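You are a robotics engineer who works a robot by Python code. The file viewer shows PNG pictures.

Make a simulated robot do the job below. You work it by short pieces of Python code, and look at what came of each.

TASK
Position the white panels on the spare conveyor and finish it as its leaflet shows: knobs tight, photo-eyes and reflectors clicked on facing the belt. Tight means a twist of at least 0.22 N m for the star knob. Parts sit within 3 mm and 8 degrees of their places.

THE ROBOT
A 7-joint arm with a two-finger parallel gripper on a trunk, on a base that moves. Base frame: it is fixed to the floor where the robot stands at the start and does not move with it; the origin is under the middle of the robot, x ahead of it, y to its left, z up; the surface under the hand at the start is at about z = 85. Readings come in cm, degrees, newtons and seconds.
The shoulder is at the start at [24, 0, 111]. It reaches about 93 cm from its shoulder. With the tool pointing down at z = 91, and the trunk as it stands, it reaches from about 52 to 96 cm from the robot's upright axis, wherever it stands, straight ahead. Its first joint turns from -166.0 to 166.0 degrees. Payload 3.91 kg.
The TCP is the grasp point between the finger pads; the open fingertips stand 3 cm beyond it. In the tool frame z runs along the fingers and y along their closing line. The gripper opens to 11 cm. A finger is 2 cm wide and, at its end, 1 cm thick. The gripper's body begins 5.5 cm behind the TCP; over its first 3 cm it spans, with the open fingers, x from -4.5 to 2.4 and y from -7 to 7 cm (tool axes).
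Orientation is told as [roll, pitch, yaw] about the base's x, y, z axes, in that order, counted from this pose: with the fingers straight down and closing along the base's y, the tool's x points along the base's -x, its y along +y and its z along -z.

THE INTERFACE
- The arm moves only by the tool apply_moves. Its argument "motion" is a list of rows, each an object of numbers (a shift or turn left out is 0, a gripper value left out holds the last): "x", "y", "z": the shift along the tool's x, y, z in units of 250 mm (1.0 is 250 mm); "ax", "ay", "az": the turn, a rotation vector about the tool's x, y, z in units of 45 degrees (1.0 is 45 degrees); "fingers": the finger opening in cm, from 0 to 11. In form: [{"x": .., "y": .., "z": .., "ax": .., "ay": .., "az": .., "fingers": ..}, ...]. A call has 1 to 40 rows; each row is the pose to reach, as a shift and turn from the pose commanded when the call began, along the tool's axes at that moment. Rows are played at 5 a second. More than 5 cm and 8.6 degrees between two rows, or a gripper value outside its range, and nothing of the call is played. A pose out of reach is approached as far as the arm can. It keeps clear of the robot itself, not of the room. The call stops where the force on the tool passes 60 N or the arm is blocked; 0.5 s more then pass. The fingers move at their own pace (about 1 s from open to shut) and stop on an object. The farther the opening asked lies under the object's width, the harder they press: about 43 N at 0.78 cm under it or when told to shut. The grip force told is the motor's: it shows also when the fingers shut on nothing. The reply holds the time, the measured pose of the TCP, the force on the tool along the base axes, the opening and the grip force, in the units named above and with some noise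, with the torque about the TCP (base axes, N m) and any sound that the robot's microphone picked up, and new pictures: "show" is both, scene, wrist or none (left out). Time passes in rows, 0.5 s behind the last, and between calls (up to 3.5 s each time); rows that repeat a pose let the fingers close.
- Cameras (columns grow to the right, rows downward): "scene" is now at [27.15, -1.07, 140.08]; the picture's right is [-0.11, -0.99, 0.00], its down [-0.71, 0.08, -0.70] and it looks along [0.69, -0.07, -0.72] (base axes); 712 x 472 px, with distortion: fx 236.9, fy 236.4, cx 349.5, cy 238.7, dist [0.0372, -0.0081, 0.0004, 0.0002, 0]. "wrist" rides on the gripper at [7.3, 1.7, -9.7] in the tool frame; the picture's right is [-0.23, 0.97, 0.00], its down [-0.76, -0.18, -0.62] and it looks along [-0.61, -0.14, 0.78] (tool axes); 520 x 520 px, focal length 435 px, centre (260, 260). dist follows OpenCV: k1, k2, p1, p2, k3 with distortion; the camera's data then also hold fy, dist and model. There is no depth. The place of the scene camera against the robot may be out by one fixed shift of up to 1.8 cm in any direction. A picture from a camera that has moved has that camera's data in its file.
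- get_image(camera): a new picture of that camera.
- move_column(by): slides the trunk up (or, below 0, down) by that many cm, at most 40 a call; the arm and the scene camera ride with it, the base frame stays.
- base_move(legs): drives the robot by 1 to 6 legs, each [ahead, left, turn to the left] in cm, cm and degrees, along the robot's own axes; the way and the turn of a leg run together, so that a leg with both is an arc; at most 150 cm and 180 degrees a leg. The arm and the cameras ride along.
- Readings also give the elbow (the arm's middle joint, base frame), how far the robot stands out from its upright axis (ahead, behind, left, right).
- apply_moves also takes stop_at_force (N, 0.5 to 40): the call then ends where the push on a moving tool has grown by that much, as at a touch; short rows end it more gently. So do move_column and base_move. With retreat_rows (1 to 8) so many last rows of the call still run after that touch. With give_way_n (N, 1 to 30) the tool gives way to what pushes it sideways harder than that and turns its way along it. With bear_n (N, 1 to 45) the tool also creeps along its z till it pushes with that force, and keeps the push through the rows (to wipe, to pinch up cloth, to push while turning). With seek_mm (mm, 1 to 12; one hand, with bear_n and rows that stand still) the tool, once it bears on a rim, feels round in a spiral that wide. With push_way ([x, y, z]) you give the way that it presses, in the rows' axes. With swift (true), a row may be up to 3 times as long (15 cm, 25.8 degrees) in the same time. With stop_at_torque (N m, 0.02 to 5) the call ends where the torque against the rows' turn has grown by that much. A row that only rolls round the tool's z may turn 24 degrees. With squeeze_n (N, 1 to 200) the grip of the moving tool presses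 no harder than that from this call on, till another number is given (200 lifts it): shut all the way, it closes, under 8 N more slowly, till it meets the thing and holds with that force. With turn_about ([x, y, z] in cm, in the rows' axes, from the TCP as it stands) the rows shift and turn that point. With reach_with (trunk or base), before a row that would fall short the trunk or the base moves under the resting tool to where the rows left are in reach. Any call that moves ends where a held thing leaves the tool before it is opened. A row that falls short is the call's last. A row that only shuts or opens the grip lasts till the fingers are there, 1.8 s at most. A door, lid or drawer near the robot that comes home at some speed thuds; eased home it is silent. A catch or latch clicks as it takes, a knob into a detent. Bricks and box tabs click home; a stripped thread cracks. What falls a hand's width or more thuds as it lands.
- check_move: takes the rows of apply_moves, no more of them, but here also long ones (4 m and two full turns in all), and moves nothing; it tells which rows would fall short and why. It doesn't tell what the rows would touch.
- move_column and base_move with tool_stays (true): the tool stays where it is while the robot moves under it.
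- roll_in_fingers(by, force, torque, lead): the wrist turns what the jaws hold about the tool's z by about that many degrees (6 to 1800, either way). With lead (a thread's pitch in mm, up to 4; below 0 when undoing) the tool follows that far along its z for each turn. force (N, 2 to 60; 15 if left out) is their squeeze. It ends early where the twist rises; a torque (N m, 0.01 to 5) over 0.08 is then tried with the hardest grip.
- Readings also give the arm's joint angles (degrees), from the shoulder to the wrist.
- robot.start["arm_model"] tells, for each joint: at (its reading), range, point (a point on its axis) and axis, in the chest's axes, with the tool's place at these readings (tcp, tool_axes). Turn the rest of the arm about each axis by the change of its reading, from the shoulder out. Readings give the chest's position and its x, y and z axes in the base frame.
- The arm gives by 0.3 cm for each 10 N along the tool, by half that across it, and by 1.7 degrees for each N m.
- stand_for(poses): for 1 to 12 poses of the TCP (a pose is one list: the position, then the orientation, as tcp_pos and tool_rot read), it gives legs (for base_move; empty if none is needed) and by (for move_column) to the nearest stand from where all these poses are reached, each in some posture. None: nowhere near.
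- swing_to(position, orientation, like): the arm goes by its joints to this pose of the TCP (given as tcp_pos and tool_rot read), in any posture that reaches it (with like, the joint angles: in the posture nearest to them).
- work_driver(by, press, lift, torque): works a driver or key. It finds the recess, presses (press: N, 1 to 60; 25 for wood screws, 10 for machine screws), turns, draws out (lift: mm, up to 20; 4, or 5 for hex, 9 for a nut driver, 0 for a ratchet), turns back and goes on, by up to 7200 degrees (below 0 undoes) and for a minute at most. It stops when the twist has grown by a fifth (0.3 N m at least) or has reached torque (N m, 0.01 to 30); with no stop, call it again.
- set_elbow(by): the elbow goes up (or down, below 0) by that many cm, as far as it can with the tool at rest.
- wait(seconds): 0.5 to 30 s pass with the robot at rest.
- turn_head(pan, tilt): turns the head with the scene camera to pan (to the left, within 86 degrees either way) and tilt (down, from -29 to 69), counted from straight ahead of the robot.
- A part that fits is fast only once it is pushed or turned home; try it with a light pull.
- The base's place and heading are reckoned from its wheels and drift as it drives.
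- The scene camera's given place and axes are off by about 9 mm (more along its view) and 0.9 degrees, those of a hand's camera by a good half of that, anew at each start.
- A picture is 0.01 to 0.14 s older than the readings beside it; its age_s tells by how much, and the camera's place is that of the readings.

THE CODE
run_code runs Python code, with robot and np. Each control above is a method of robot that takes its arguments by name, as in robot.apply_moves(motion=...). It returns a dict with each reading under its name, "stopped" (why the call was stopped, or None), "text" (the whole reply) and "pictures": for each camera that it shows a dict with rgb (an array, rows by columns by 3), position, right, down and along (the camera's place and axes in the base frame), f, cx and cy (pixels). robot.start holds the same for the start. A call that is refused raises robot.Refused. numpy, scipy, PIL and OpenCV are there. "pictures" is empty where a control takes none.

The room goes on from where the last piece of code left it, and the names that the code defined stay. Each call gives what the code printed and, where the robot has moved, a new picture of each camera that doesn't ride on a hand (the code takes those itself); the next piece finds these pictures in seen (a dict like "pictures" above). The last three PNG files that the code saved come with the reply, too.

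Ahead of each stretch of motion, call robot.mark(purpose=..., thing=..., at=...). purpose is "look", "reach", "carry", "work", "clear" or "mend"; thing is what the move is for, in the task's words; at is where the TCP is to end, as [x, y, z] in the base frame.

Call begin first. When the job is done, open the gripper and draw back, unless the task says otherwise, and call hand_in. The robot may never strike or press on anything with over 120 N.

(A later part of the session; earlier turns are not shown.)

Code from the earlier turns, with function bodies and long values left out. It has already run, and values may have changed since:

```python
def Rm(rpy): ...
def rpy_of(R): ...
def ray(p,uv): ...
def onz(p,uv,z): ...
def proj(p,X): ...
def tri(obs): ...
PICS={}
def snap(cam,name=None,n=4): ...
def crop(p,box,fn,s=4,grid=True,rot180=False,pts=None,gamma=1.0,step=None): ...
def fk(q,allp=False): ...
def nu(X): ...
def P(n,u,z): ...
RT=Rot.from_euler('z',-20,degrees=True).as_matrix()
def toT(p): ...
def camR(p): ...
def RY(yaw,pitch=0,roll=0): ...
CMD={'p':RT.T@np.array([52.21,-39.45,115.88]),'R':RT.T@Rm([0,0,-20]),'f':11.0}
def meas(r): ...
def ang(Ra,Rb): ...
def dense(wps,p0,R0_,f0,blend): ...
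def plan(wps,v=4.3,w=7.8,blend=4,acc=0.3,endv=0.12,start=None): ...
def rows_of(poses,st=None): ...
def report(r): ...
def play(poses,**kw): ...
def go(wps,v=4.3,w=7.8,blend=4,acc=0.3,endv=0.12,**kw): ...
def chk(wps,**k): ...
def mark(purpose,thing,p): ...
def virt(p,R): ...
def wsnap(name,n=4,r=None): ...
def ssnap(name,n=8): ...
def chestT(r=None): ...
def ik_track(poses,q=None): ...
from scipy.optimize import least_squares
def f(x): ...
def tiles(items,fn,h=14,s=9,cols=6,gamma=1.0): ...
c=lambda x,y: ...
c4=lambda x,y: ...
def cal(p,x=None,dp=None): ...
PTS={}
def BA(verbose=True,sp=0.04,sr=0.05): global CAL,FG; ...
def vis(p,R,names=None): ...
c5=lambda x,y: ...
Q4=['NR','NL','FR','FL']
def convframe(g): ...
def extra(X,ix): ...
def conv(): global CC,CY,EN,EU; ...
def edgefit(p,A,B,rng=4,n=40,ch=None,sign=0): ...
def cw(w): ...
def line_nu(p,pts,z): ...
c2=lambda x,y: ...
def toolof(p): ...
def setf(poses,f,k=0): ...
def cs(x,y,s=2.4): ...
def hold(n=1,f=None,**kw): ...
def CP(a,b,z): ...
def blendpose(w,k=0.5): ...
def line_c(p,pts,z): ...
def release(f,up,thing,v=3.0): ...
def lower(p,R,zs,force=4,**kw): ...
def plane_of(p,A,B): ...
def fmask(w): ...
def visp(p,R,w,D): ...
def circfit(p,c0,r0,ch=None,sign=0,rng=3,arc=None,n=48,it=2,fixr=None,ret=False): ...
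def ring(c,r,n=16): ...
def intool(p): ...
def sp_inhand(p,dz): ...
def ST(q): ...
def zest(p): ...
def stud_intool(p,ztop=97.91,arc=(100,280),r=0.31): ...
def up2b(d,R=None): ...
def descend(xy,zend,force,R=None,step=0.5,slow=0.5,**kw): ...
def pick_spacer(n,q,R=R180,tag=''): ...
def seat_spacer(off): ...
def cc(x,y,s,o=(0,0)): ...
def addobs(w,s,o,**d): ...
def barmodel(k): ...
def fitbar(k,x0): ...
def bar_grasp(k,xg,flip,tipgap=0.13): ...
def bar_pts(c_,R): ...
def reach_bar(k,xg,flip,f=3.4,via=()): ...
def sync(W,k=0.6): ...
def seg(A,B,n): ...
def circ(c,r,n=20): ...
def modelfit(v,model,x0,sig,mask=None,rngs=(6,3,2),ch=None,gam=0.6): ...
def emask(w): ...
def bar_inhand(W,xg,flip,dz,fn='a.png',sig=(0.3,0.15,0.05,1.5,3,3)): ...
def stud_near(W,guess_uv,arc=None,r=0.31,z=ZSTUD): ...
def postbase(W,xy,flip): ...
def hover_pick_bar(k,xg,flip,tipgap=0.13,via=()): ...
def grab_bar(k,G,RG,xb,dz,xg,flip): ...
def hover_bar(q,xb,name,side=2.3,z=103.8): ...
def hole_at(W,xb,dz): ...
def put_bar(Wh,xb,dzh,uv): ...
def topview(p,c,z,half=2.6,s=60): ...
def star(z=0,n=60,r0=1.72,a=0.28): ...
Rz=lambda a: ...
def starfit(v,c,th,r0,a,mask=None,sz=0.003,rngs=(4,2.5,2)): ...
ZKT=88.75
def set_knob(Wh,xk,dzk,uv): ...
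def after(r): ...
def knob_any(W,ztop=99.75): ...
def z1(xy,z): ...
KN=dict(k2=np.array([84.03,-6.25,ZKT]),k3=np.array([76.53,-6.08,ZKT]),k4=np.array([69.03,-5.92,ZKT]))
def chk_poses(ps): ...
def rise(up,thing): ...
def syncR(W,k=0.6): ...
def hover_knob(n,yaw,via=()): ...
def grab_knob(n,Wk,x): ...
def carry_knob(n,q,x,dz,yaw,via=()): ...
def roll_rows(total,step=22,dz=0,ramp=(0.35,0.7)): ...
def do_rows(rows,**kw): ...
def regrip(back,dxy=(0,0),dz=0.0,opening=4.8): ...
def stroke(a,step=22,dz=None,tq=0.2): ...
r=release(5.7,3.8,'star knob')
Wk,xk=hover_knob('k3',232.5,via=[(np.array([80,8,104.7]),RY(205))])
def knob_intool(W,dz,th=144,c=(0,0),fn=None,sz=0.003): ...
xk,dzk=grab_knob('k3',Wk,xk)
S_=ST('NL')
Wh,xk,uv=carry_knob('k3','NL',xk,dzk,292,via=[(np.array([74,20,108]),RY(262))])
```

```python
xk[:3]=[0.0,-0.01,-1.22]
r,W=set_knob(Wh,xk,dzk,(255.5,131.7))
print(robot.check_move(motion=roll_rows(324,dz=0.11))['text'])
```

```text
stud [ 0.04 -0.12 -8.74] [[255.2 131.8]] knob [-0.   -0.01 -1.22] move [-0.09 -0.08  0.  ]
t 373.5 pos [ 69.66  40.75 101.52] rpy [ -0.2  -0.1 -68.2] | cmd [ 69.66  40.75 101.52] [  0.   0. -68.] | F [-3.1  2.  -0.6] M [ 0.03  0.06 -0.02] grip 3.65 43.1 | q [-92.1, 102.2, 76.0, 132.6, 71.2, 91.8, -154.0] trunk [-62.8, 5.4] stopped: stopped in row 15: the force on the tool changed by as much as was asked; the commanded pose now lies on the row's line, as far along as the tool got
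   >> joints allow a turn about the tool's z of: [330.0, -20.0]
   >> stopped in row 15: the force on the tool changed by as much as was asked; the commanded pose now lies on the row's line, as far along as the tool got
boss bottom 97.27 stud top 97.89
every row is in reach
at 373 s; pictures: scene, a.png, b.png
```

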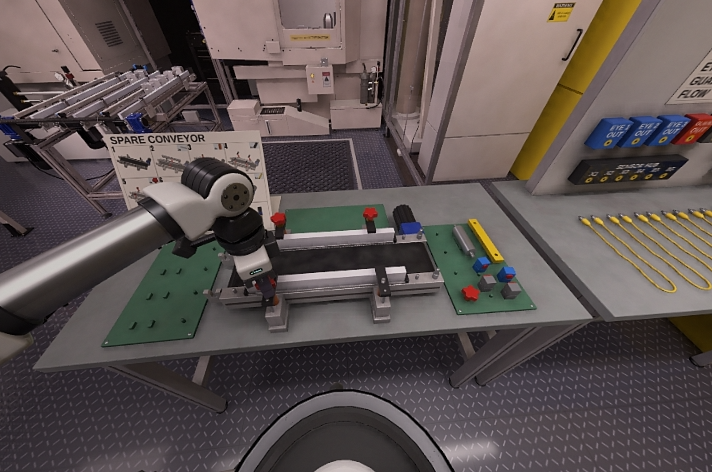

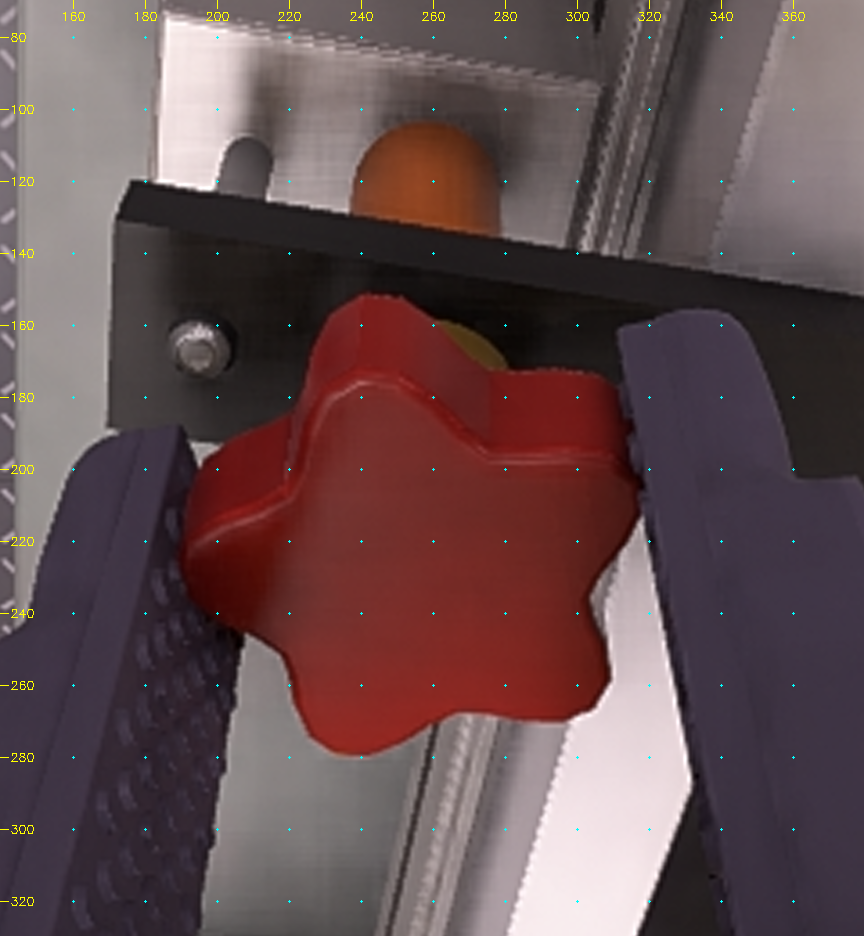

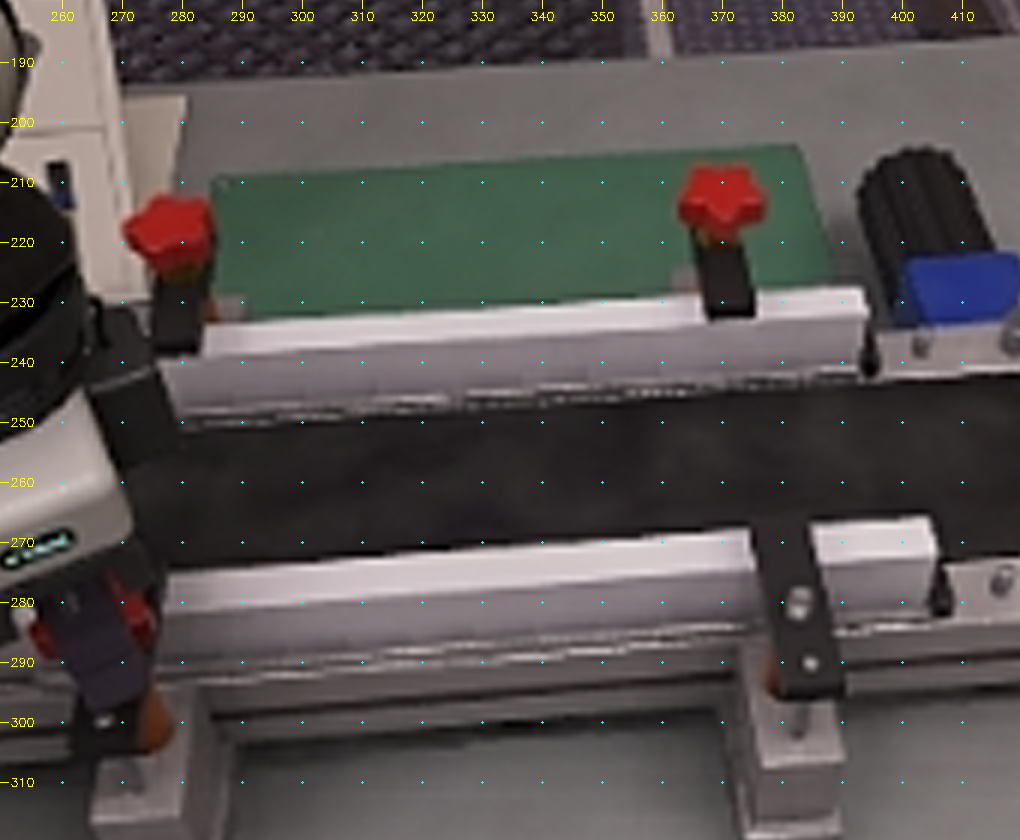

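```python
def run_down(a=324,n=4):
    mark('work','star knob',CMD['p']-[0,0,0.5]); tot=0
    for i in range(n):
        r=do_rows(roll_rows(a,dz=a/360*0.125+(0.06 if i==0 else 0)),stop_at_torque=0.2,**({'squeeze_n':15} if i==0 else {}))
        if r['stopped']: break
        tot+=a
        if i<n-1:
            F=RT.T@np.array(r['force']); regrip(a,np.clip(F[:2]*0.01,-0.06,0.06),0.05 if i==0 else 0)
    print('total',tot); W=wsnap('Wr'); print(toolof(W)[0].round(2),rpy_of(toolof(W)[1]).round(1)); crop(W,(140,70,380,330),'a.png',s=3.6); knob_any(W,ztop=99.8); return tot
tot=run_down()
```

```text
t 377.2 pos [ 69.77  40.66 101.38] rpy [  0.   -0.1 -32.4] | cmd [ 69.66  40.62 101.32] [  0.   0. -32.] | F [-2.   0.1  2.3] M [-0.    0.18  0.01] grip 3.71 15.2 | q [-89.6, 93.4, 72.2, 132.8, 75.3, 100.6, 167.4] trunk [-62.8, 5.4] stopped: None
   >> joints allow a turn about the tool's z of: [0.0, -150.0]
t 383.3 pos [ 69.75  40.62 101.24] rpy [  0.   -0.3 -68.1] | cmd [ 69.64  40.62 101.37] [  0.   0. -68.] | F [-0.8 -3.1 -0.2] M [ 0.05 -0.02  0.04] grip 3.73 12.3 | q [-93.9, 109.3, 78.9, 132.8, 68.1, 84.5, -151.5] trunk [-62.7, 5.6] stopped: None
   >> joints allow a turn about the tool's z of: [330.0, -20.0]
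t 387.6 pos [ 69.76  40.68 101.16] rpy [ -0.1   0.1 -32.2] | cmd [ 69.64  40.62 101.26] [  0.   0. -32.] | F [-0.8 -0.3  0.8] M [ 0.01 -0.07 -0.06] grip 3.73 12.7 | q [-89.1, 92.1, 71.7, 132.7, 75.7, 101.9, 166.7] trunk [-62.7, 5.6] stopped: None
   >> joints allow a turn about the tool's z of: [0.0, -160.0]
t 393.6 pos [ 69.6   40.84 101.37] rpy [  0.1  -0.1 -68.3] | cmd [ 69.64  40.62 101.26] [  0.   0. -68.] | F [-2.6  1.2  3. ] M [0.05 0.1  0.03] grip 3.73 12.6 | q [-94.6, 111.9, 79.6, 132.9, 67.0, 82.3, -150.5] trunk [-62.7, 5.6] stopped: None
   >> joints allow a turn about the tool's z of: [330.0, 0.0]
t 397.4 pos [ 69.71  40.72 101.25] rpy [ -0.2   0.2 -32.3] | cmd [ 69.64  40.62 101.14] [  0.   0. -32.] | F [-2.5  0.6  3.3] M [-0.    0.16  0.  ] grip 3.73 12.3 | q [-89.8, 93.9, 72.8, 132.8, 75.1, 99.9, 167.5] trunk [-62.7, 5.6] stopped: None
   >> joints allow a turn about the tool's z of: [0.0, -140.0]
t 403.0 pos [ 69.71  40.62 101.16] rpy [ -0.1  -0.2 -68. ] | cmd [ 69.61  40.62 101.14] [  0.   0. -68.] | F [-0.8 -0.4  0.6] M [ 0.01 -0.02  0.02] grip 3.73 12.2 | q [-94.0, 110.0, 79.2, 132.9, 68.0, 83.9, -151.6] trunk [-62.7, 5.6] stopped: None
   >> joints allow a turn about the tool's z of: [330.0, -10.0]
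t 406.8 pos [ 69.79  40.7  100.99] rpy [  0.1   0.1 -32.4] | cmd [ 69.61  40.62 101.03] [  0.   0. -32.] | F [0.7 0.1 0.6] M [-0.08  0.01  0.03] grip 3.73 12.0 | q [-89.5, 92.6, 72.8, 133.0, 76.0, 100.7, 167.2] trunk [-62.7, 5.6] stopped: None
   >> joints allow a turn about the tool's z of: [0.0, -150.0]
total 1296
[ 69.77  40.67 100.88] [ -0.2   0.  -32.4]
knob [-0.    0.02 -1.17 71.48] lobe heading 39.1 0.29
at 407 s; pictures: scene, a.png
```

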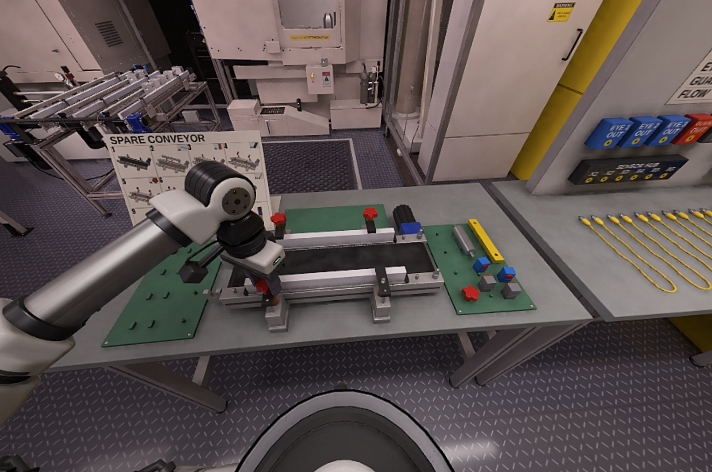

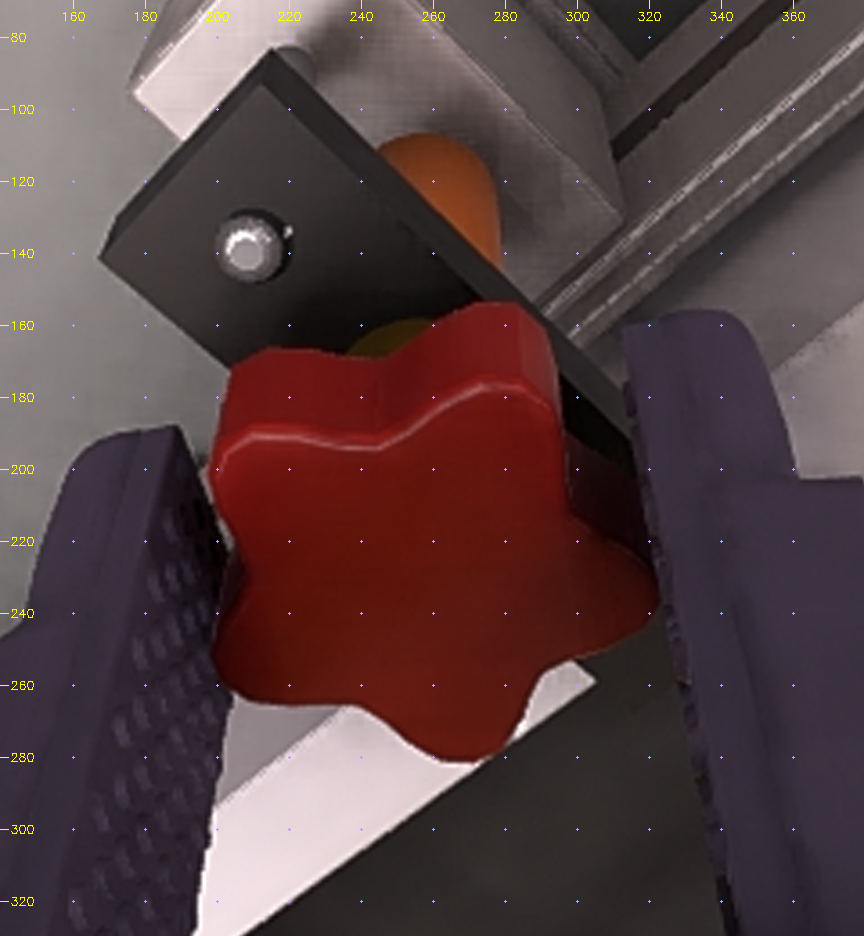

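```python
def final_stroke(total=172,back=324):
    d=[dict(fingers=4.8)]+[dict(q,fingers=4.8) for q in roll_rows(-back,step=23,ramp=(0.5,))]; d.append(dict(d[-1],fingers=0.0))
    do_rows(d,squeeze_n=200)
    A=[6,18,36,56,76,94,108,119,127]+list(np.arange(133,total-1,4.0))+[total,total,total]
    r=do_rows([dict(az=float(a/45),z=float(a/360*0.125/25)) for a in A],stop_at_torque=0.42)
    W=wsnap('Wr'); crop(W,(140,70,380,330),'a.png',s=3.6); knob_any(W,ztop=99.75); return r,W
r,W=final_stroke()
```

```text
t 411.8 pos [ 69.76  40.74 100.96] rpy [  0.    0.1 -68. ] | cmd [ 69.61  40.62 101.03] [  0.   0. -68.] | F [-3.4 -0.4 -0.2] M [0. 0. 0.] grip 3.68 42.5 | q [-93.6, 108.2, 79.2, 133.1, 69.4, 85.2, -152.3] trunk [-62.7, 5.6] stopped: None
   >> joints allow a turn about the tool's z of: [330.0, -20.0]
t 417.1 pos [ 69.69  40.64 100.82] rpy [  0.    0.  121.2] | cmd [ 69.61  40.62 101.03] [  0.    0.  121.2] | F [-0.1  1.1 -0.1] M [-0.08  0.   -0.34] grip 3.68 42.5 | q [-90.5, 96.2, 73.7, 132.9, 74.3, 97.6, 14.4] trunk [-62.6, 5.7] stopped: stopped in row 21: the torque grew by the amount asked; the commanded pose is now the measured one
   >> joints allow a turn about the tool's z of: [160.0, -120.0]
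   >> stopped in row 21: the torque grew by the amount asked; the commanded pose is now the measured one
knob [ 0.05 -0.02 -1.18 35.46] lobe heading 12.7 0.43
at 417 s; pictures: scene, a.png
```

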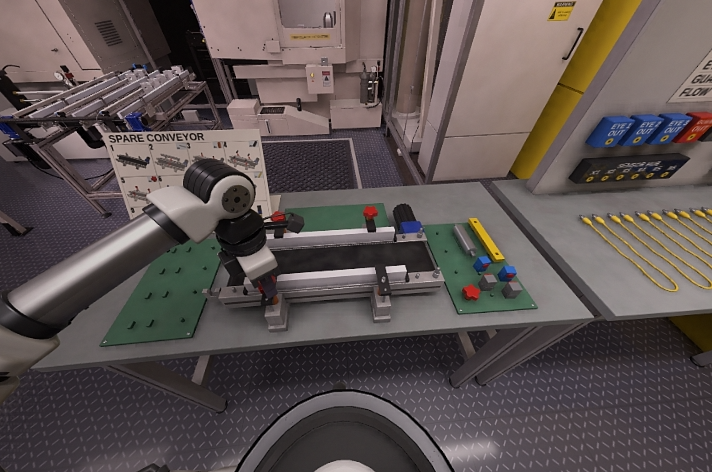

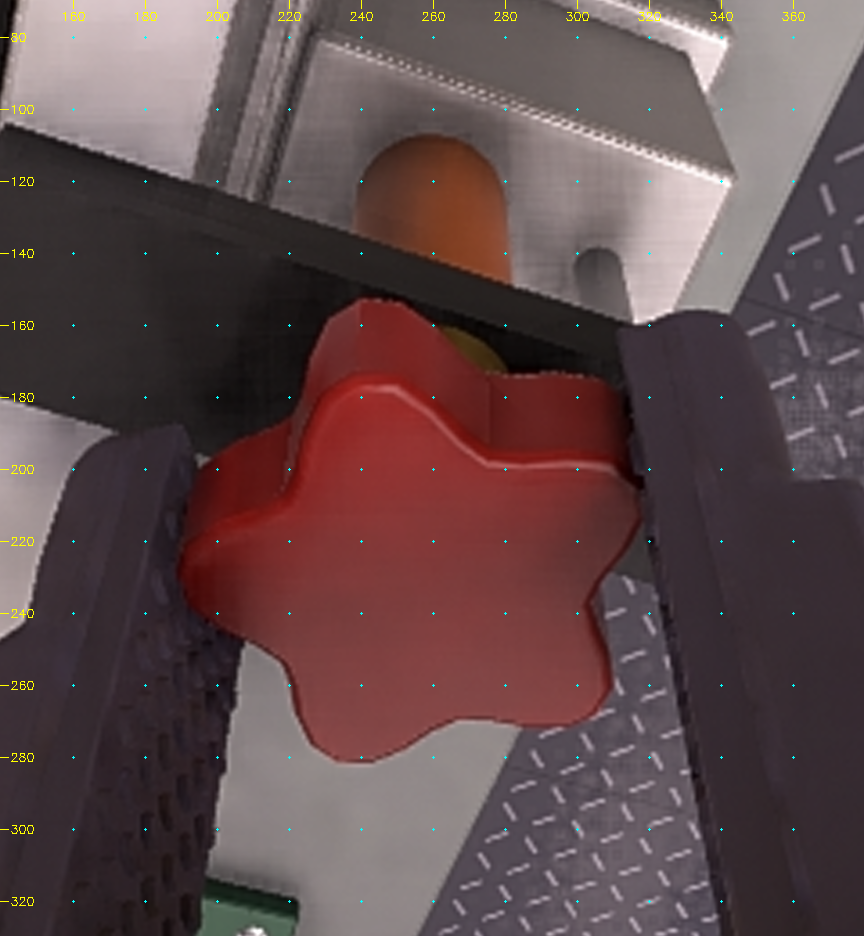

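```python
CMD['p']=(toolof(W)[0]+W['meas'][0])/2; CMD['R']=toolof(W)[1]
r=release(5.6,4.0,'star knob')
Wk,xk=hover_knob('k4',196.5,via=[(np.array([72,12,104.7]),RY(172))])
```

```text
t 419.2 pos [ 69.85  40.65 104.89] rpy [  0.   -0.1 121.6] | cmd [ 69.64  40.64 104.88] [ -0.   -0.1 121.2] | F [ 0.4 -0.4 -0.2] M [-0.03  0.01  0.  ] grip 5.54 0.0 | q [-91.1, 102.3, 70.2, 130.3, 67.7, 96.6, 15.6] trunk [-62.6, 5.7] stopped: None
   >> joints allow a turn about the tool's z of: [160.0, -60.0]
t 423.0 pos [69.36 -5.97 93.04] rpy [   0.     0.1 -162.8] | cmd [69.03 -5.92 92.95] [   0.     0.  -163.5] | F [ 0.4 -0.1  0.8] M [-0.   -0.02  0.04] grip 5.54 0.1 | q [-9.2, 103.8, 95.7, 113.8, 79.7, 79.3, -120.1] trunk [-62.6, 5.7] stopped: None
   >> joints allow a turn about the tool's z of: [290.0, -60.0]
[69.45 -5.9  92.99] [   0.09    0.12 -162.81]
sync [ 0.38 -0.01  0.07]
syncR [-0.05 -0.14  0.69]
knob in tool [ 0.37 -0.17 -4.24 71.4 ] 0.37 80
at 423 s; pictures: scene, a.png
```

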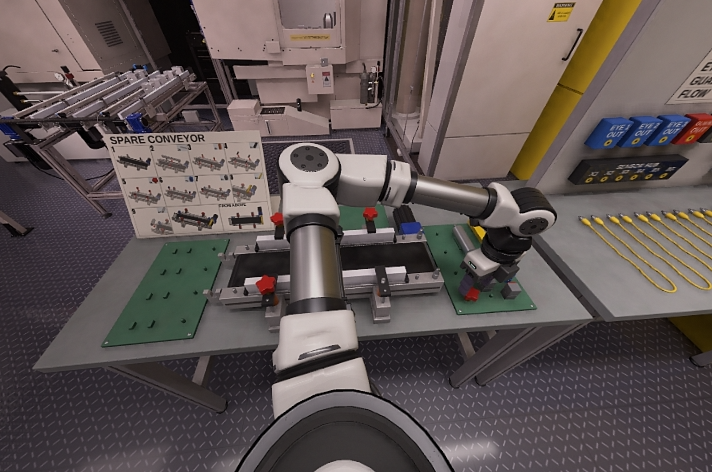

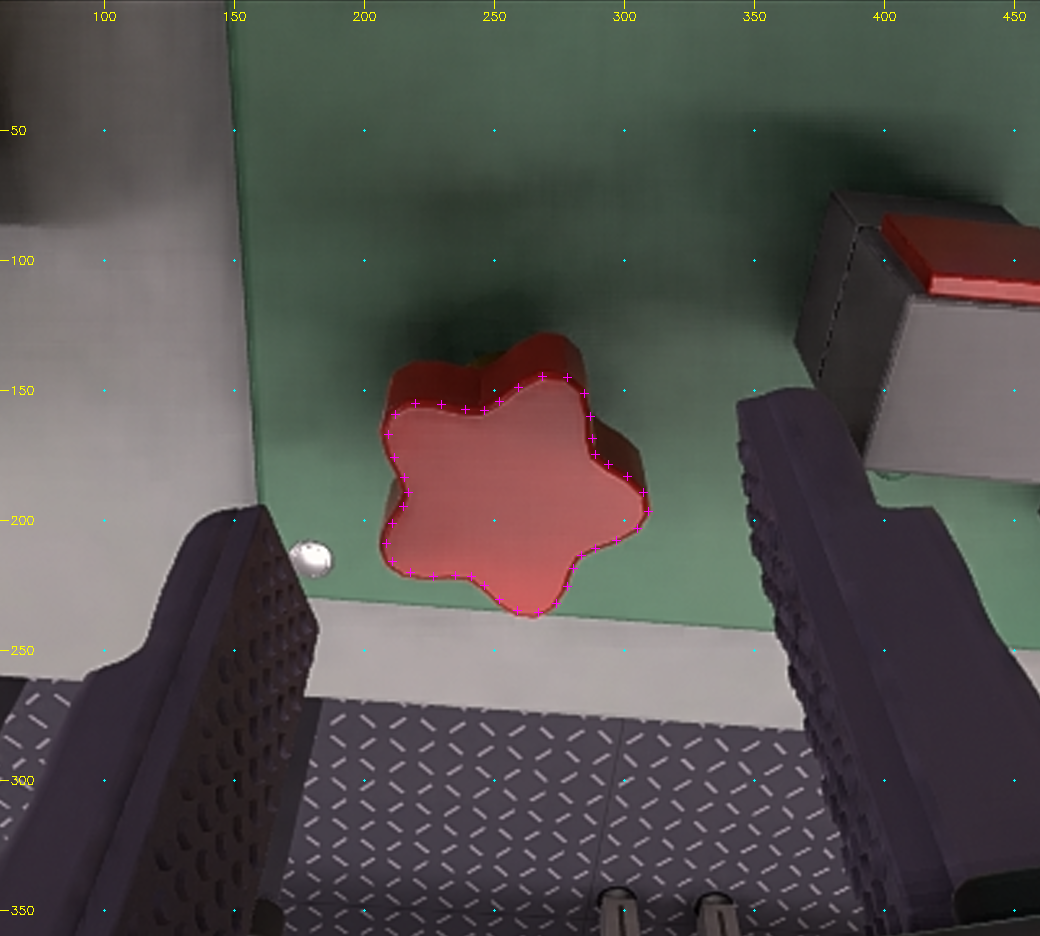

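```python
sync(Wk,0.8); syncR(Wk,0.7)
xk,dzk=grab_knob('k4',Wk,xk); xk0=xk.copy()
S_=ST('NR'); print(chk_poses([(np.r_[KN['k4'][:2],107.5],197),(np.r_[S_[:2],108],252),(np.r_[S_[:2],101.2],252)]))
Wh,xk,uv=carry_knob('k4','NR',xk,dzk,252)
```

```text
sync [ 0.19 -0.01  0.03]
syncR [-0.02 -0.06  0.28]
centre [ 0.37 -0.17 -4.24]
t 424.8 pos [69.12 -5.88 89.91] rpy [  -0.1   -0.2 -162.8] | cmd [68.97 -5.88 89.95] [   0.     0.  -162.9] | F [-0.1  0.9  0.6] M [ 0.01 -0.02  0.  ] grip 5.54 0.0 | q [-8.5, 101.7, 98.9, 114.2, 82.4, 77.1, -121.1] trunk [-62.6, 5.7] stopped: None
   >> joints allow a turn about the tool's z of: [290.0, -50.0]
t 425.6 pos [69.11 -5.89 89.9 ] rpy [  -0.1   -0.2 -162.8] | cmd [68.97 -5.88 89.95] [   0.     0.  -162.9] | F [-0.3 -0.2  1. ] M [-0.   -0.02 -0.01] grip 3.66 42.4 | q [-8.5, 101.7, 98.9, 114.2, 82.4, 77.1, -121.1] trunk [-62.6, 5.7] stopped: None
   >> mean force: [-0.25, 0.12, 0.37]
   >> joints allow a turn about the tool's z of: [290.0, -50.0]
knob in tool [-0.02 -0.01 -1.19 72.16] 0.24 60
held [-0.02 -0.01 -1.19]
every row is in reach
t 428.9 pos [ 69.33  16.78 106.56] rpy [   0.     0.1 -108.1] | cmd [ 69.12  16.68 106.6 ] [   0.    0. -108.] | F [ 0.8 -0.2 -0.3] M [-0.02 -0.02  0.01] grip 3.66 42.9 | q [-52.5, 109.3, 68.8, 131.4, 61.7, 92.1, -154.9] trunk [-62.6, 5.7] stopped: None
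   >> joints allow a turn about the tool's z of: [330.0, -20.0]
knob in tool [-0.01 -0.02 -1.19 72.54] 0.28 60
pred [252.7 131.1] [ 69.34  16.62 106.61] [  -0.11   -0.06 -108.16]
at 429 s; pictures: scene, a.png
```

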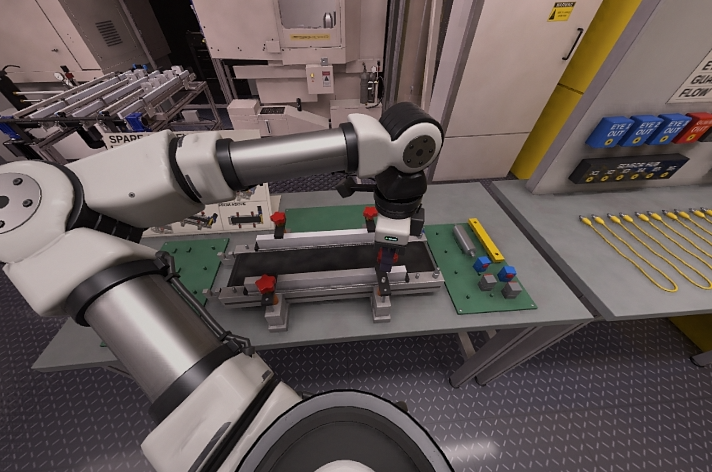

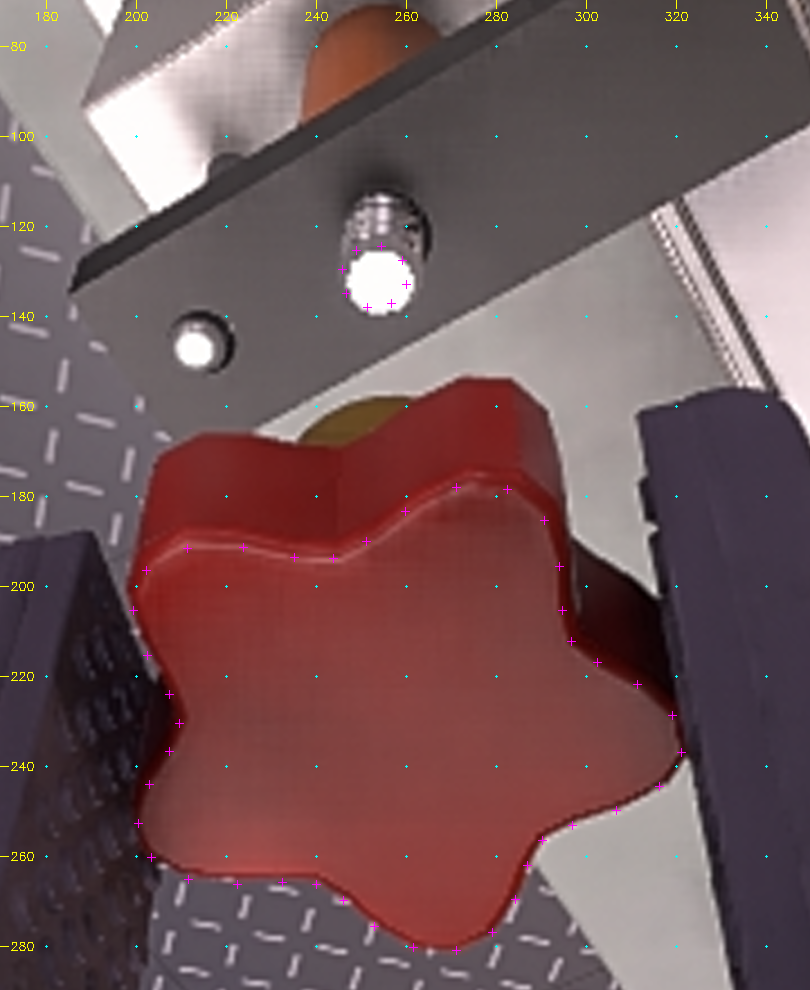

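```python
xk[0]-=0.03
r,W=set_knob(Wh,xk,dzk,(254,132.2))
t=robot.check_move(motion=roll_rows(324,dz=0.11))['text']; print(t)
zb=CMD['p'][2]-3.0+dzk
if t.startswith('every') and 97.05<zb<97.42: tot=run_down()
```

```text
stud [ 0.03 -0.17 -8.7 ] [[254.  132.4]] knob [-0.04 -0.02 -1.19] move [-0.17 -0.02  0.  ]
t 432.9 pos [ 69.12  16.75 101.52] rpy [   0.     0.  -108.2] | cmd [ 69.12  16.75 101.52] [   0.    0. -108.] | F [-0.6  1.   0.2] M [-0.03  0.02  0.01] grip 3.66 42.9 | q [-52.2, 107.1, 76.1, 135.2, 68.2, 87.3, -156.4] trunk [-62.5, 5.7] stopped: stopped in row 18: the force on the tool changed by as much as was asked; the commanded pose now lies on the row's line, as far along as the tool got
   >> joints allow a turn about the tool's z of: [330.0, -20.0]
   >> stopped in row 18: the force on the tool changed by as much as was asked; the commanded pose now lies on the row's line, as far along as the tool got
boss bottom 97.33 stud top 97.89
every row is in reach
t 436.7 pos [ 69.2   16.77 101.4 ] rpy [ -0.1   0.1 -72. ] | cmd [ 68.96  16.66 101.34] [  0.   0. -72.] | F [-0.5  0.2  1.4] M [-0.02 -0.02  0.02] grip 3.7 14.9 | q [-48.1, 93.8, 71.1, 135.2, 73.6, 100.5, 162.9] trunk [-62.5, 5.7] stopped: None
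   >> joints allow a turn about the tool's z of: [10.0, -340.0]
t 442.2 pos [ 69.22  16.81 101.43] rpy [   0.    -0.1 -107.8] | cmd [ 68.95  16.66 101.39] [   0.    0. -108.] | F [-0.1  0.2  0. ] M [ 0.03 -0.01  0.06] grip 3.7 12.3 | q [-52.9, 109.4, 77.1, 135.3, 67.3, 84.8, -155.7] trunk [-62.5, 5.7] stopped: None
   >> joints allow a turn about the tool's z of: [330.0, -20.0]
t 446.0 pos [ 69.07  16.76 101.25] rpy [ -0.3   0.5 -72.3] | cmd [ 68.95  16.66 101.28] [  0.   0. -72.] | F [-4.3  1.1  0. ] M [-0.08  0.1   0.01] grip 3.7 13.1 | q [-47.6, 92.2, 71.1, 135.1, 74.5, 101.9, 162.7] trunk [-62.5, 5.7] stopped: None
   >> joints allow a turn about the tool's z of: [10.0, -340.0]
t 451.8 pos [ 69.07  16.77 101.27] rpy [   0.    -0.1 -107.9] | cmd [ 68.91  16.68 101.28] [   0.    0. -108.] | F [-0.3  0.1  0.4] M [ 0.01 -0.01  0.01] grip 3.7 13.0 | q [-53.0, 110.2, 77.8, 135.5, 67.3, 83.7, -155.5] trunk [-62.6, 5.6] stopped: None
   >> joints allow a turn about the tool's z of: [330.0, -20.0]
t 455.7 pos [ 69.12  16.76 101.26] rpy [ -0.2   0.3 -72.3] | cmd [ 68.91  16.68 101.17] [  0.   0. -72.] | F [-2.9  3.6  3.3] M [ 0.16 -0.05  0.07] grip 3.7 12.5 | q [-48.2, 93.9, 71.8, 135.1, 73.8, 100.1, 163.4] trunk [-62.6, 5.6] stopped: None
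   >> joints allow a turn about the tool's z of: [10.0, -340.0]
t 461.7 pos [ 69.14  16.66 101.15] rpy [   0.1   -0.2 -107.8] | cmd [ 68.88  16.71 101.17] [   0.    0. -108.] | F [ 3.  -0.1  0.5] M [-0.01  0.1  -0.01] grip 3.7 12.4 | q [-52.8, 109.0, 77.4, 135.6, 67.9, 84.7, -156.0] trunk [-62.5, 5.7] stopped: None
   >> joints allow a turn about the tool's z of: [330.0, -20.0]
t 466.0 pos [ 69.03  16.58 101.14] rpy [ -0.1   0.1 -72.3] | cmd [ 68.88  16.71 101.05] [  0.   0. -72.] | F [-1.2  0.1 -0.1] M [-0.04 -0.1  -0.01] grip 3.7 12.6 | q [-48.0, 92.6, 71.7, 135.5, 74.8, 100.9, 162.9] trunk [-62.5, 5.7] stopped: None
   >> joints allow a turn about the tool's z of: [10.0, -340.0]
total 1296
[ 69.16  16.57 101.  ] [ -0.    0.2 -72.2]
knob [ 0.04 -0.02 -1.26 34.77] lobe heading 34.6 0.58
at 466 s; pictures: scene, b.png, a.png
```

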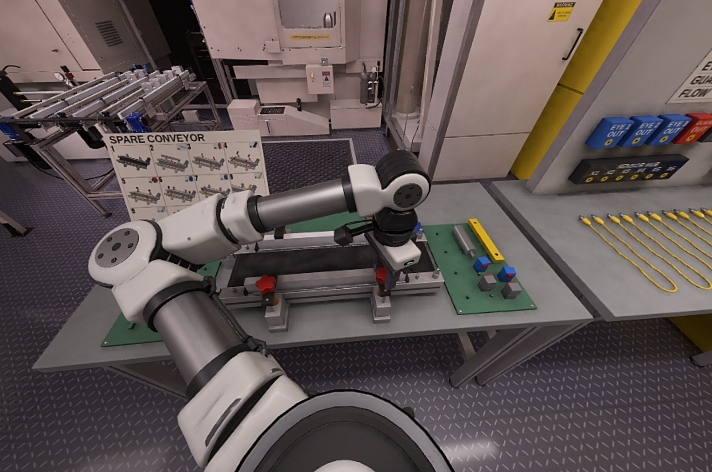

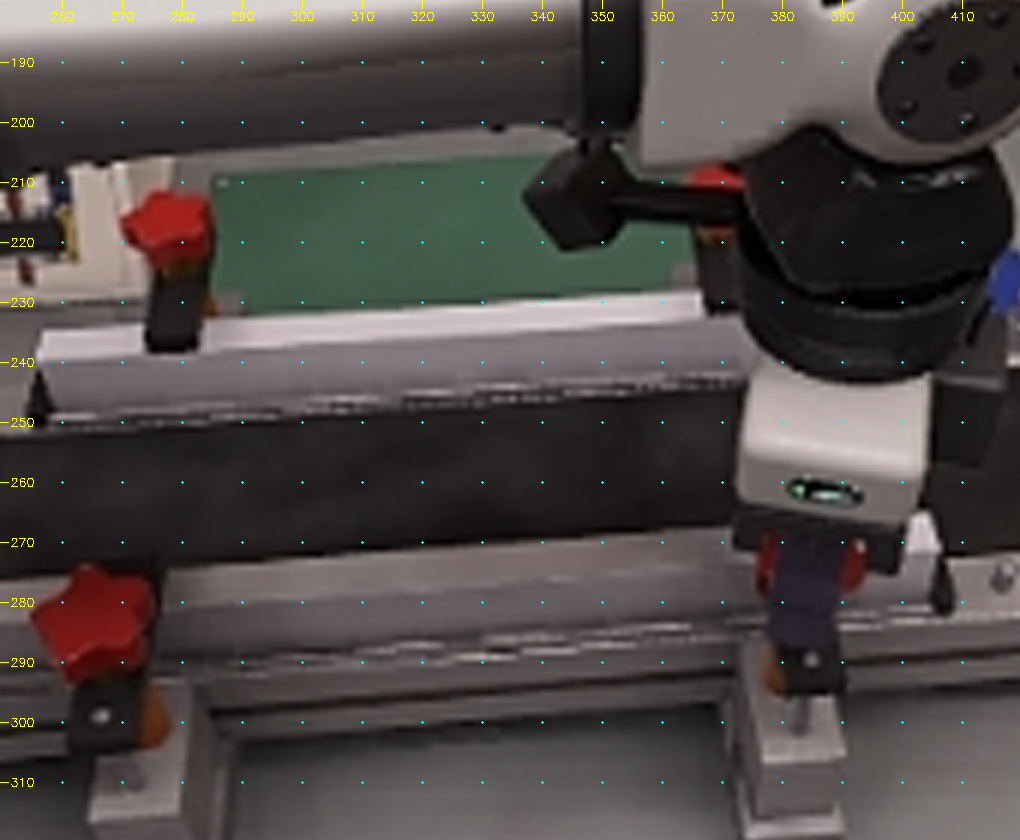

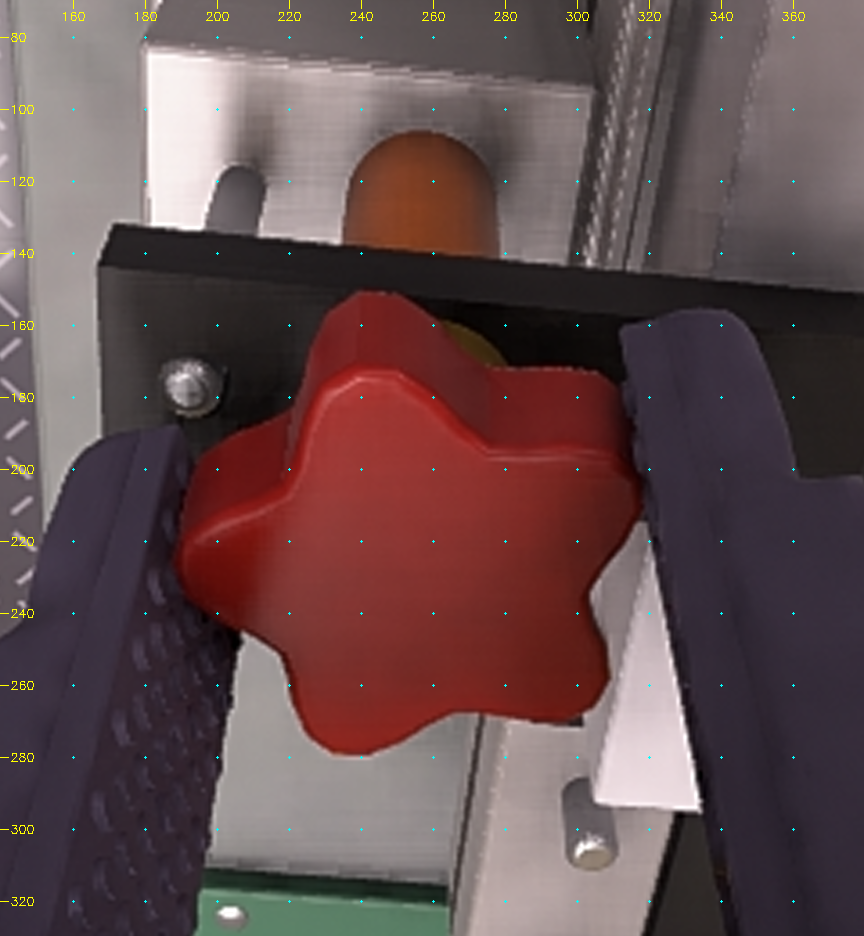

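```python
def final_stroke(total=171,back=324,tq=0.55):
    d=[dict(fingers=4.8)]+[dict(q,fingers=4.8) for q in roll_rows(-back,step=23,ramp=(0.5,))]; d.append(dict(d[-1],fingers=0.0))
    do_rows(d,squeeze_n=200)
    A=[6,18,36,56,76,94,108,119,127]+list(np.arange(133,total-1,4.0))+[total,total]
    r=do_rows([dict(az=float(a/45),z=float(a/360*0.125/25)) for a in A],stop_at_torque=tq)
    W=wsnap('Wr'); crop(W,(140,70,380,330),'a.png',s=3.6); knob_any(W,ztop=99.75); return r,W
r,W=final_stroke()
```

```text
t 471.7 pos [ 69.12  16.78 101.2 ] rpy [  -0.1   -0.2 -108.1] | cmd [ 68.88  16.71 101.05] [   0.    0. -108.] | F [1.3 0.  2.1] M [-0.03  0.01  0.01] grip 3.7 42.6 | q [-53.4, 111.8, 78.3, 135.3, 66.3, 82.4, -154.5] trunk [-62.5, 5.7] stopped: None
   >> joints allow a turn about the tool's z of: [330.0, -20.0]
t 476.8 pos [ 69.09  16.7  101.1 ] rpy [-0.1  0.  81.5] | cmd [ 68.88  16.71 101.  ] [ 0.  0. 81.] | F [-1.9 -2.8  3.4] M [-0.05 -0.28  0.31] grip 3.7 43.3 | q [-48.9, 95.9, 72.5, 135.4, 73.4, 97.9, 10.0] trunk [-62.5, 5.7] stopped: None
   >> joints allow a turn about the tool's z of: [160.0, -190.0]
knob [ 0.03  0.01 -1.34 71.23] lobe heading 8.7 0.27
at 477 s; pictures: scene, a.png
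```

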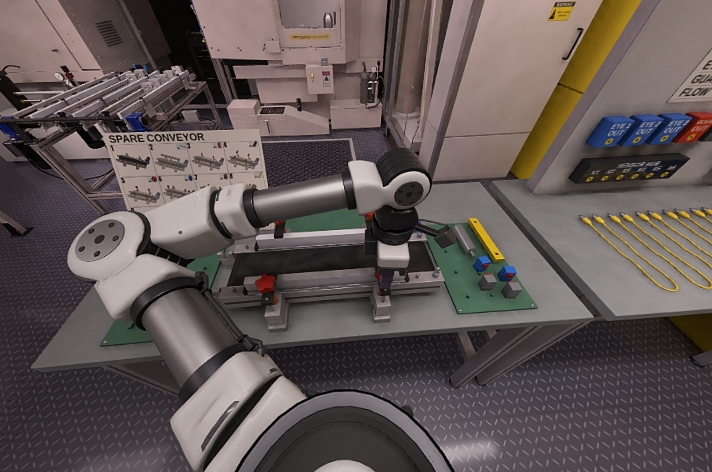

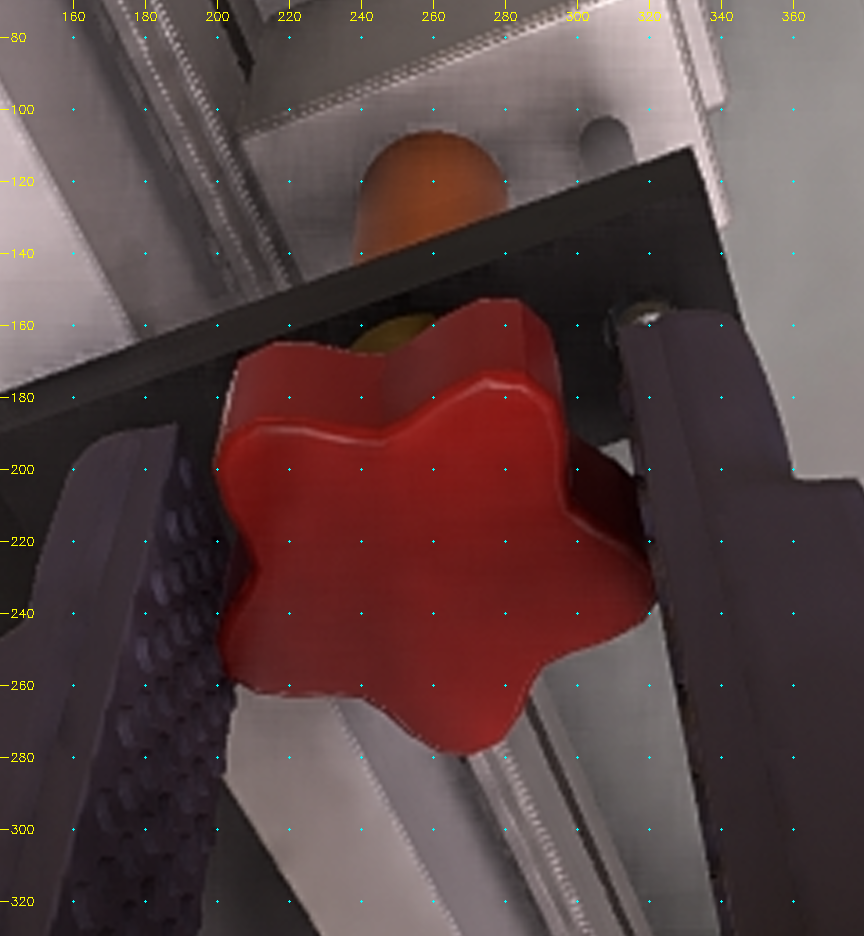

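```python
CMD['p']=(toolof(W)[0]+W['meas'][0]+CMD['p'])/3
r=release(5.0,3.8,'star knob')
for w in('Wpk2','Wpk3','Wpk4'): PICS[w]=PICS[w]
B={}
def addb(k,w,s,o,**d): B.setdefault(k,[]).extend([(w,n,cc(x,y,s,o)) for n,(x,y) in d.items()])
addb('rB','W1',4.2,(280,30),Tnr=(349,363),Tnl=(470,340),Tfl=(474,444),Tfr=(358,466),Bnr=(314,297),Bnl=(428,273))
addb('rB','Wpk3',2.6,(60,0),Tfl=(556,821),Tnl=(472,885),Tfr=(662,882),Bfl=(552,663))
addb('rB','Wpk4',2.6,(60,0),Tfl=(912,298),Tnl=(863,468),Bfl=(833,192),Bnl=(795,342),Bfr=(1002,207))
addb('rA','W1',4.2,(280,30),Tnr=(92,283),Tnl=(213,263),Tfl=(219,374),Tfr=(104,391),Bnr=(77,219),Bnl=(192,202))
addb('eA','W1',4.2,(280,30),Tnr=(58,519),Tnl=(173,517),Tfl=(167,611),Tfr=(57,613),Bnr=(51,442),Bnl=(156,442))
addb('eB','W1',4.2,(280,30),Tnr=(297,640),Tnl=(405,611),Tfl=(421,694),Tfr=(314,724),Bnr=(269,563),Bnl=(376,537))
addb('eB','Wpk2',2.6,(60,0),Tfl=(540,918),Bfl=(537,756),Bfr=(634,801),Bnl=(477,820))
addb('eB','W2',4.5,(0,110),Bnl=(97,362),Bfl=(165,449),Tfl=(81,556),Tnl=(4,472))
def boxpt(n,d): return np.array([d[0]/2*(1 if n[1]=='f' else -1),d[1]/2*(1 if n[2]=='l' else -1),d[2] if n[0]=='T' else 0])
ks=list(B); x0=np.r_[2.2,2.4,4.0,2.2,2.4,4.0,85.75,[71.4,-11.3,0,68.7,-15.9,-4,73.4,-17.6,-12,77.3,-12.9,2]]
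def res(x):
    o=[]
    for i,k in enumerate(ks):
        d=x[0:3] if k[0]=='r' else x[3:6]; c_=x[7+3*i:10+3*i]
        for w,n,uv in B[k]: o+=list((proj(cw(w),np.r_[c_[:2],x[6]]+Rz(c_[2])@boxpt(n,d))[0]-uv)/(1 if w in('W1','W2') else 2.5))
    return np.r_[o,(x[6]-85.75)/0.05]
so=least_squares(res,x0,loss='soft_l1'); x=so.x; print(x[:7].round(2),np.abs(so.fun).max().round(1))
BOX={k:x[7+3*i:10+3*i] for i,k in enumerate(ks)}; print(BOX)
for q in Q4: print(q,PTS['peg'+q].round(2))
crop(PICS['W4'],(370,55,400,120),'a.png',s=12,grid=False,rot180=True)
crop(PICS['W4'],(205,140,400,225),'b.png',s=8,grid=False,rot180=True)
```

```text
t 478.9 pos [ 69.05  16.74 104.9 ] rpy [ 0.3 -0.2 80.8] | cmd [ 69.03  16.73 104.89] [ 0.  0. 81.] | F [ 0.5 -0.7  0.6] M [ 0.01  0.   -0.02] grip 4.97 0.1 | q [-49.8, 101.9, 68.4, 132.8, 66.2, 97.3, 12.3] trunk [-62.4, 5.8] stopped: None
   >> joints allow a turn about the tool's z of: [160.0, -190.0]
[ 2.14  2.32  3.93  2.15  2.34  3.92 85.76] 1.6
{'rB': array([ 71.34710772, -11.27355449,  -1.22532944]), 'rA': array([ 68.66957663, -15.96209093,  -4.62688567]), 'eA': array([ 73.41689348, -17.60572211, -12.56008737]), 'eB': array([ 77.13368174, -12.83368326,   4.50490522])}
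NR [72.25  7.42 93.37]
NL [73.32 49.79 93.37]
FR [85.46  7.09 93.37]
FL [86.51 49.46 93.37]
at 479 s; pictures: scene, a.png, b.png
```

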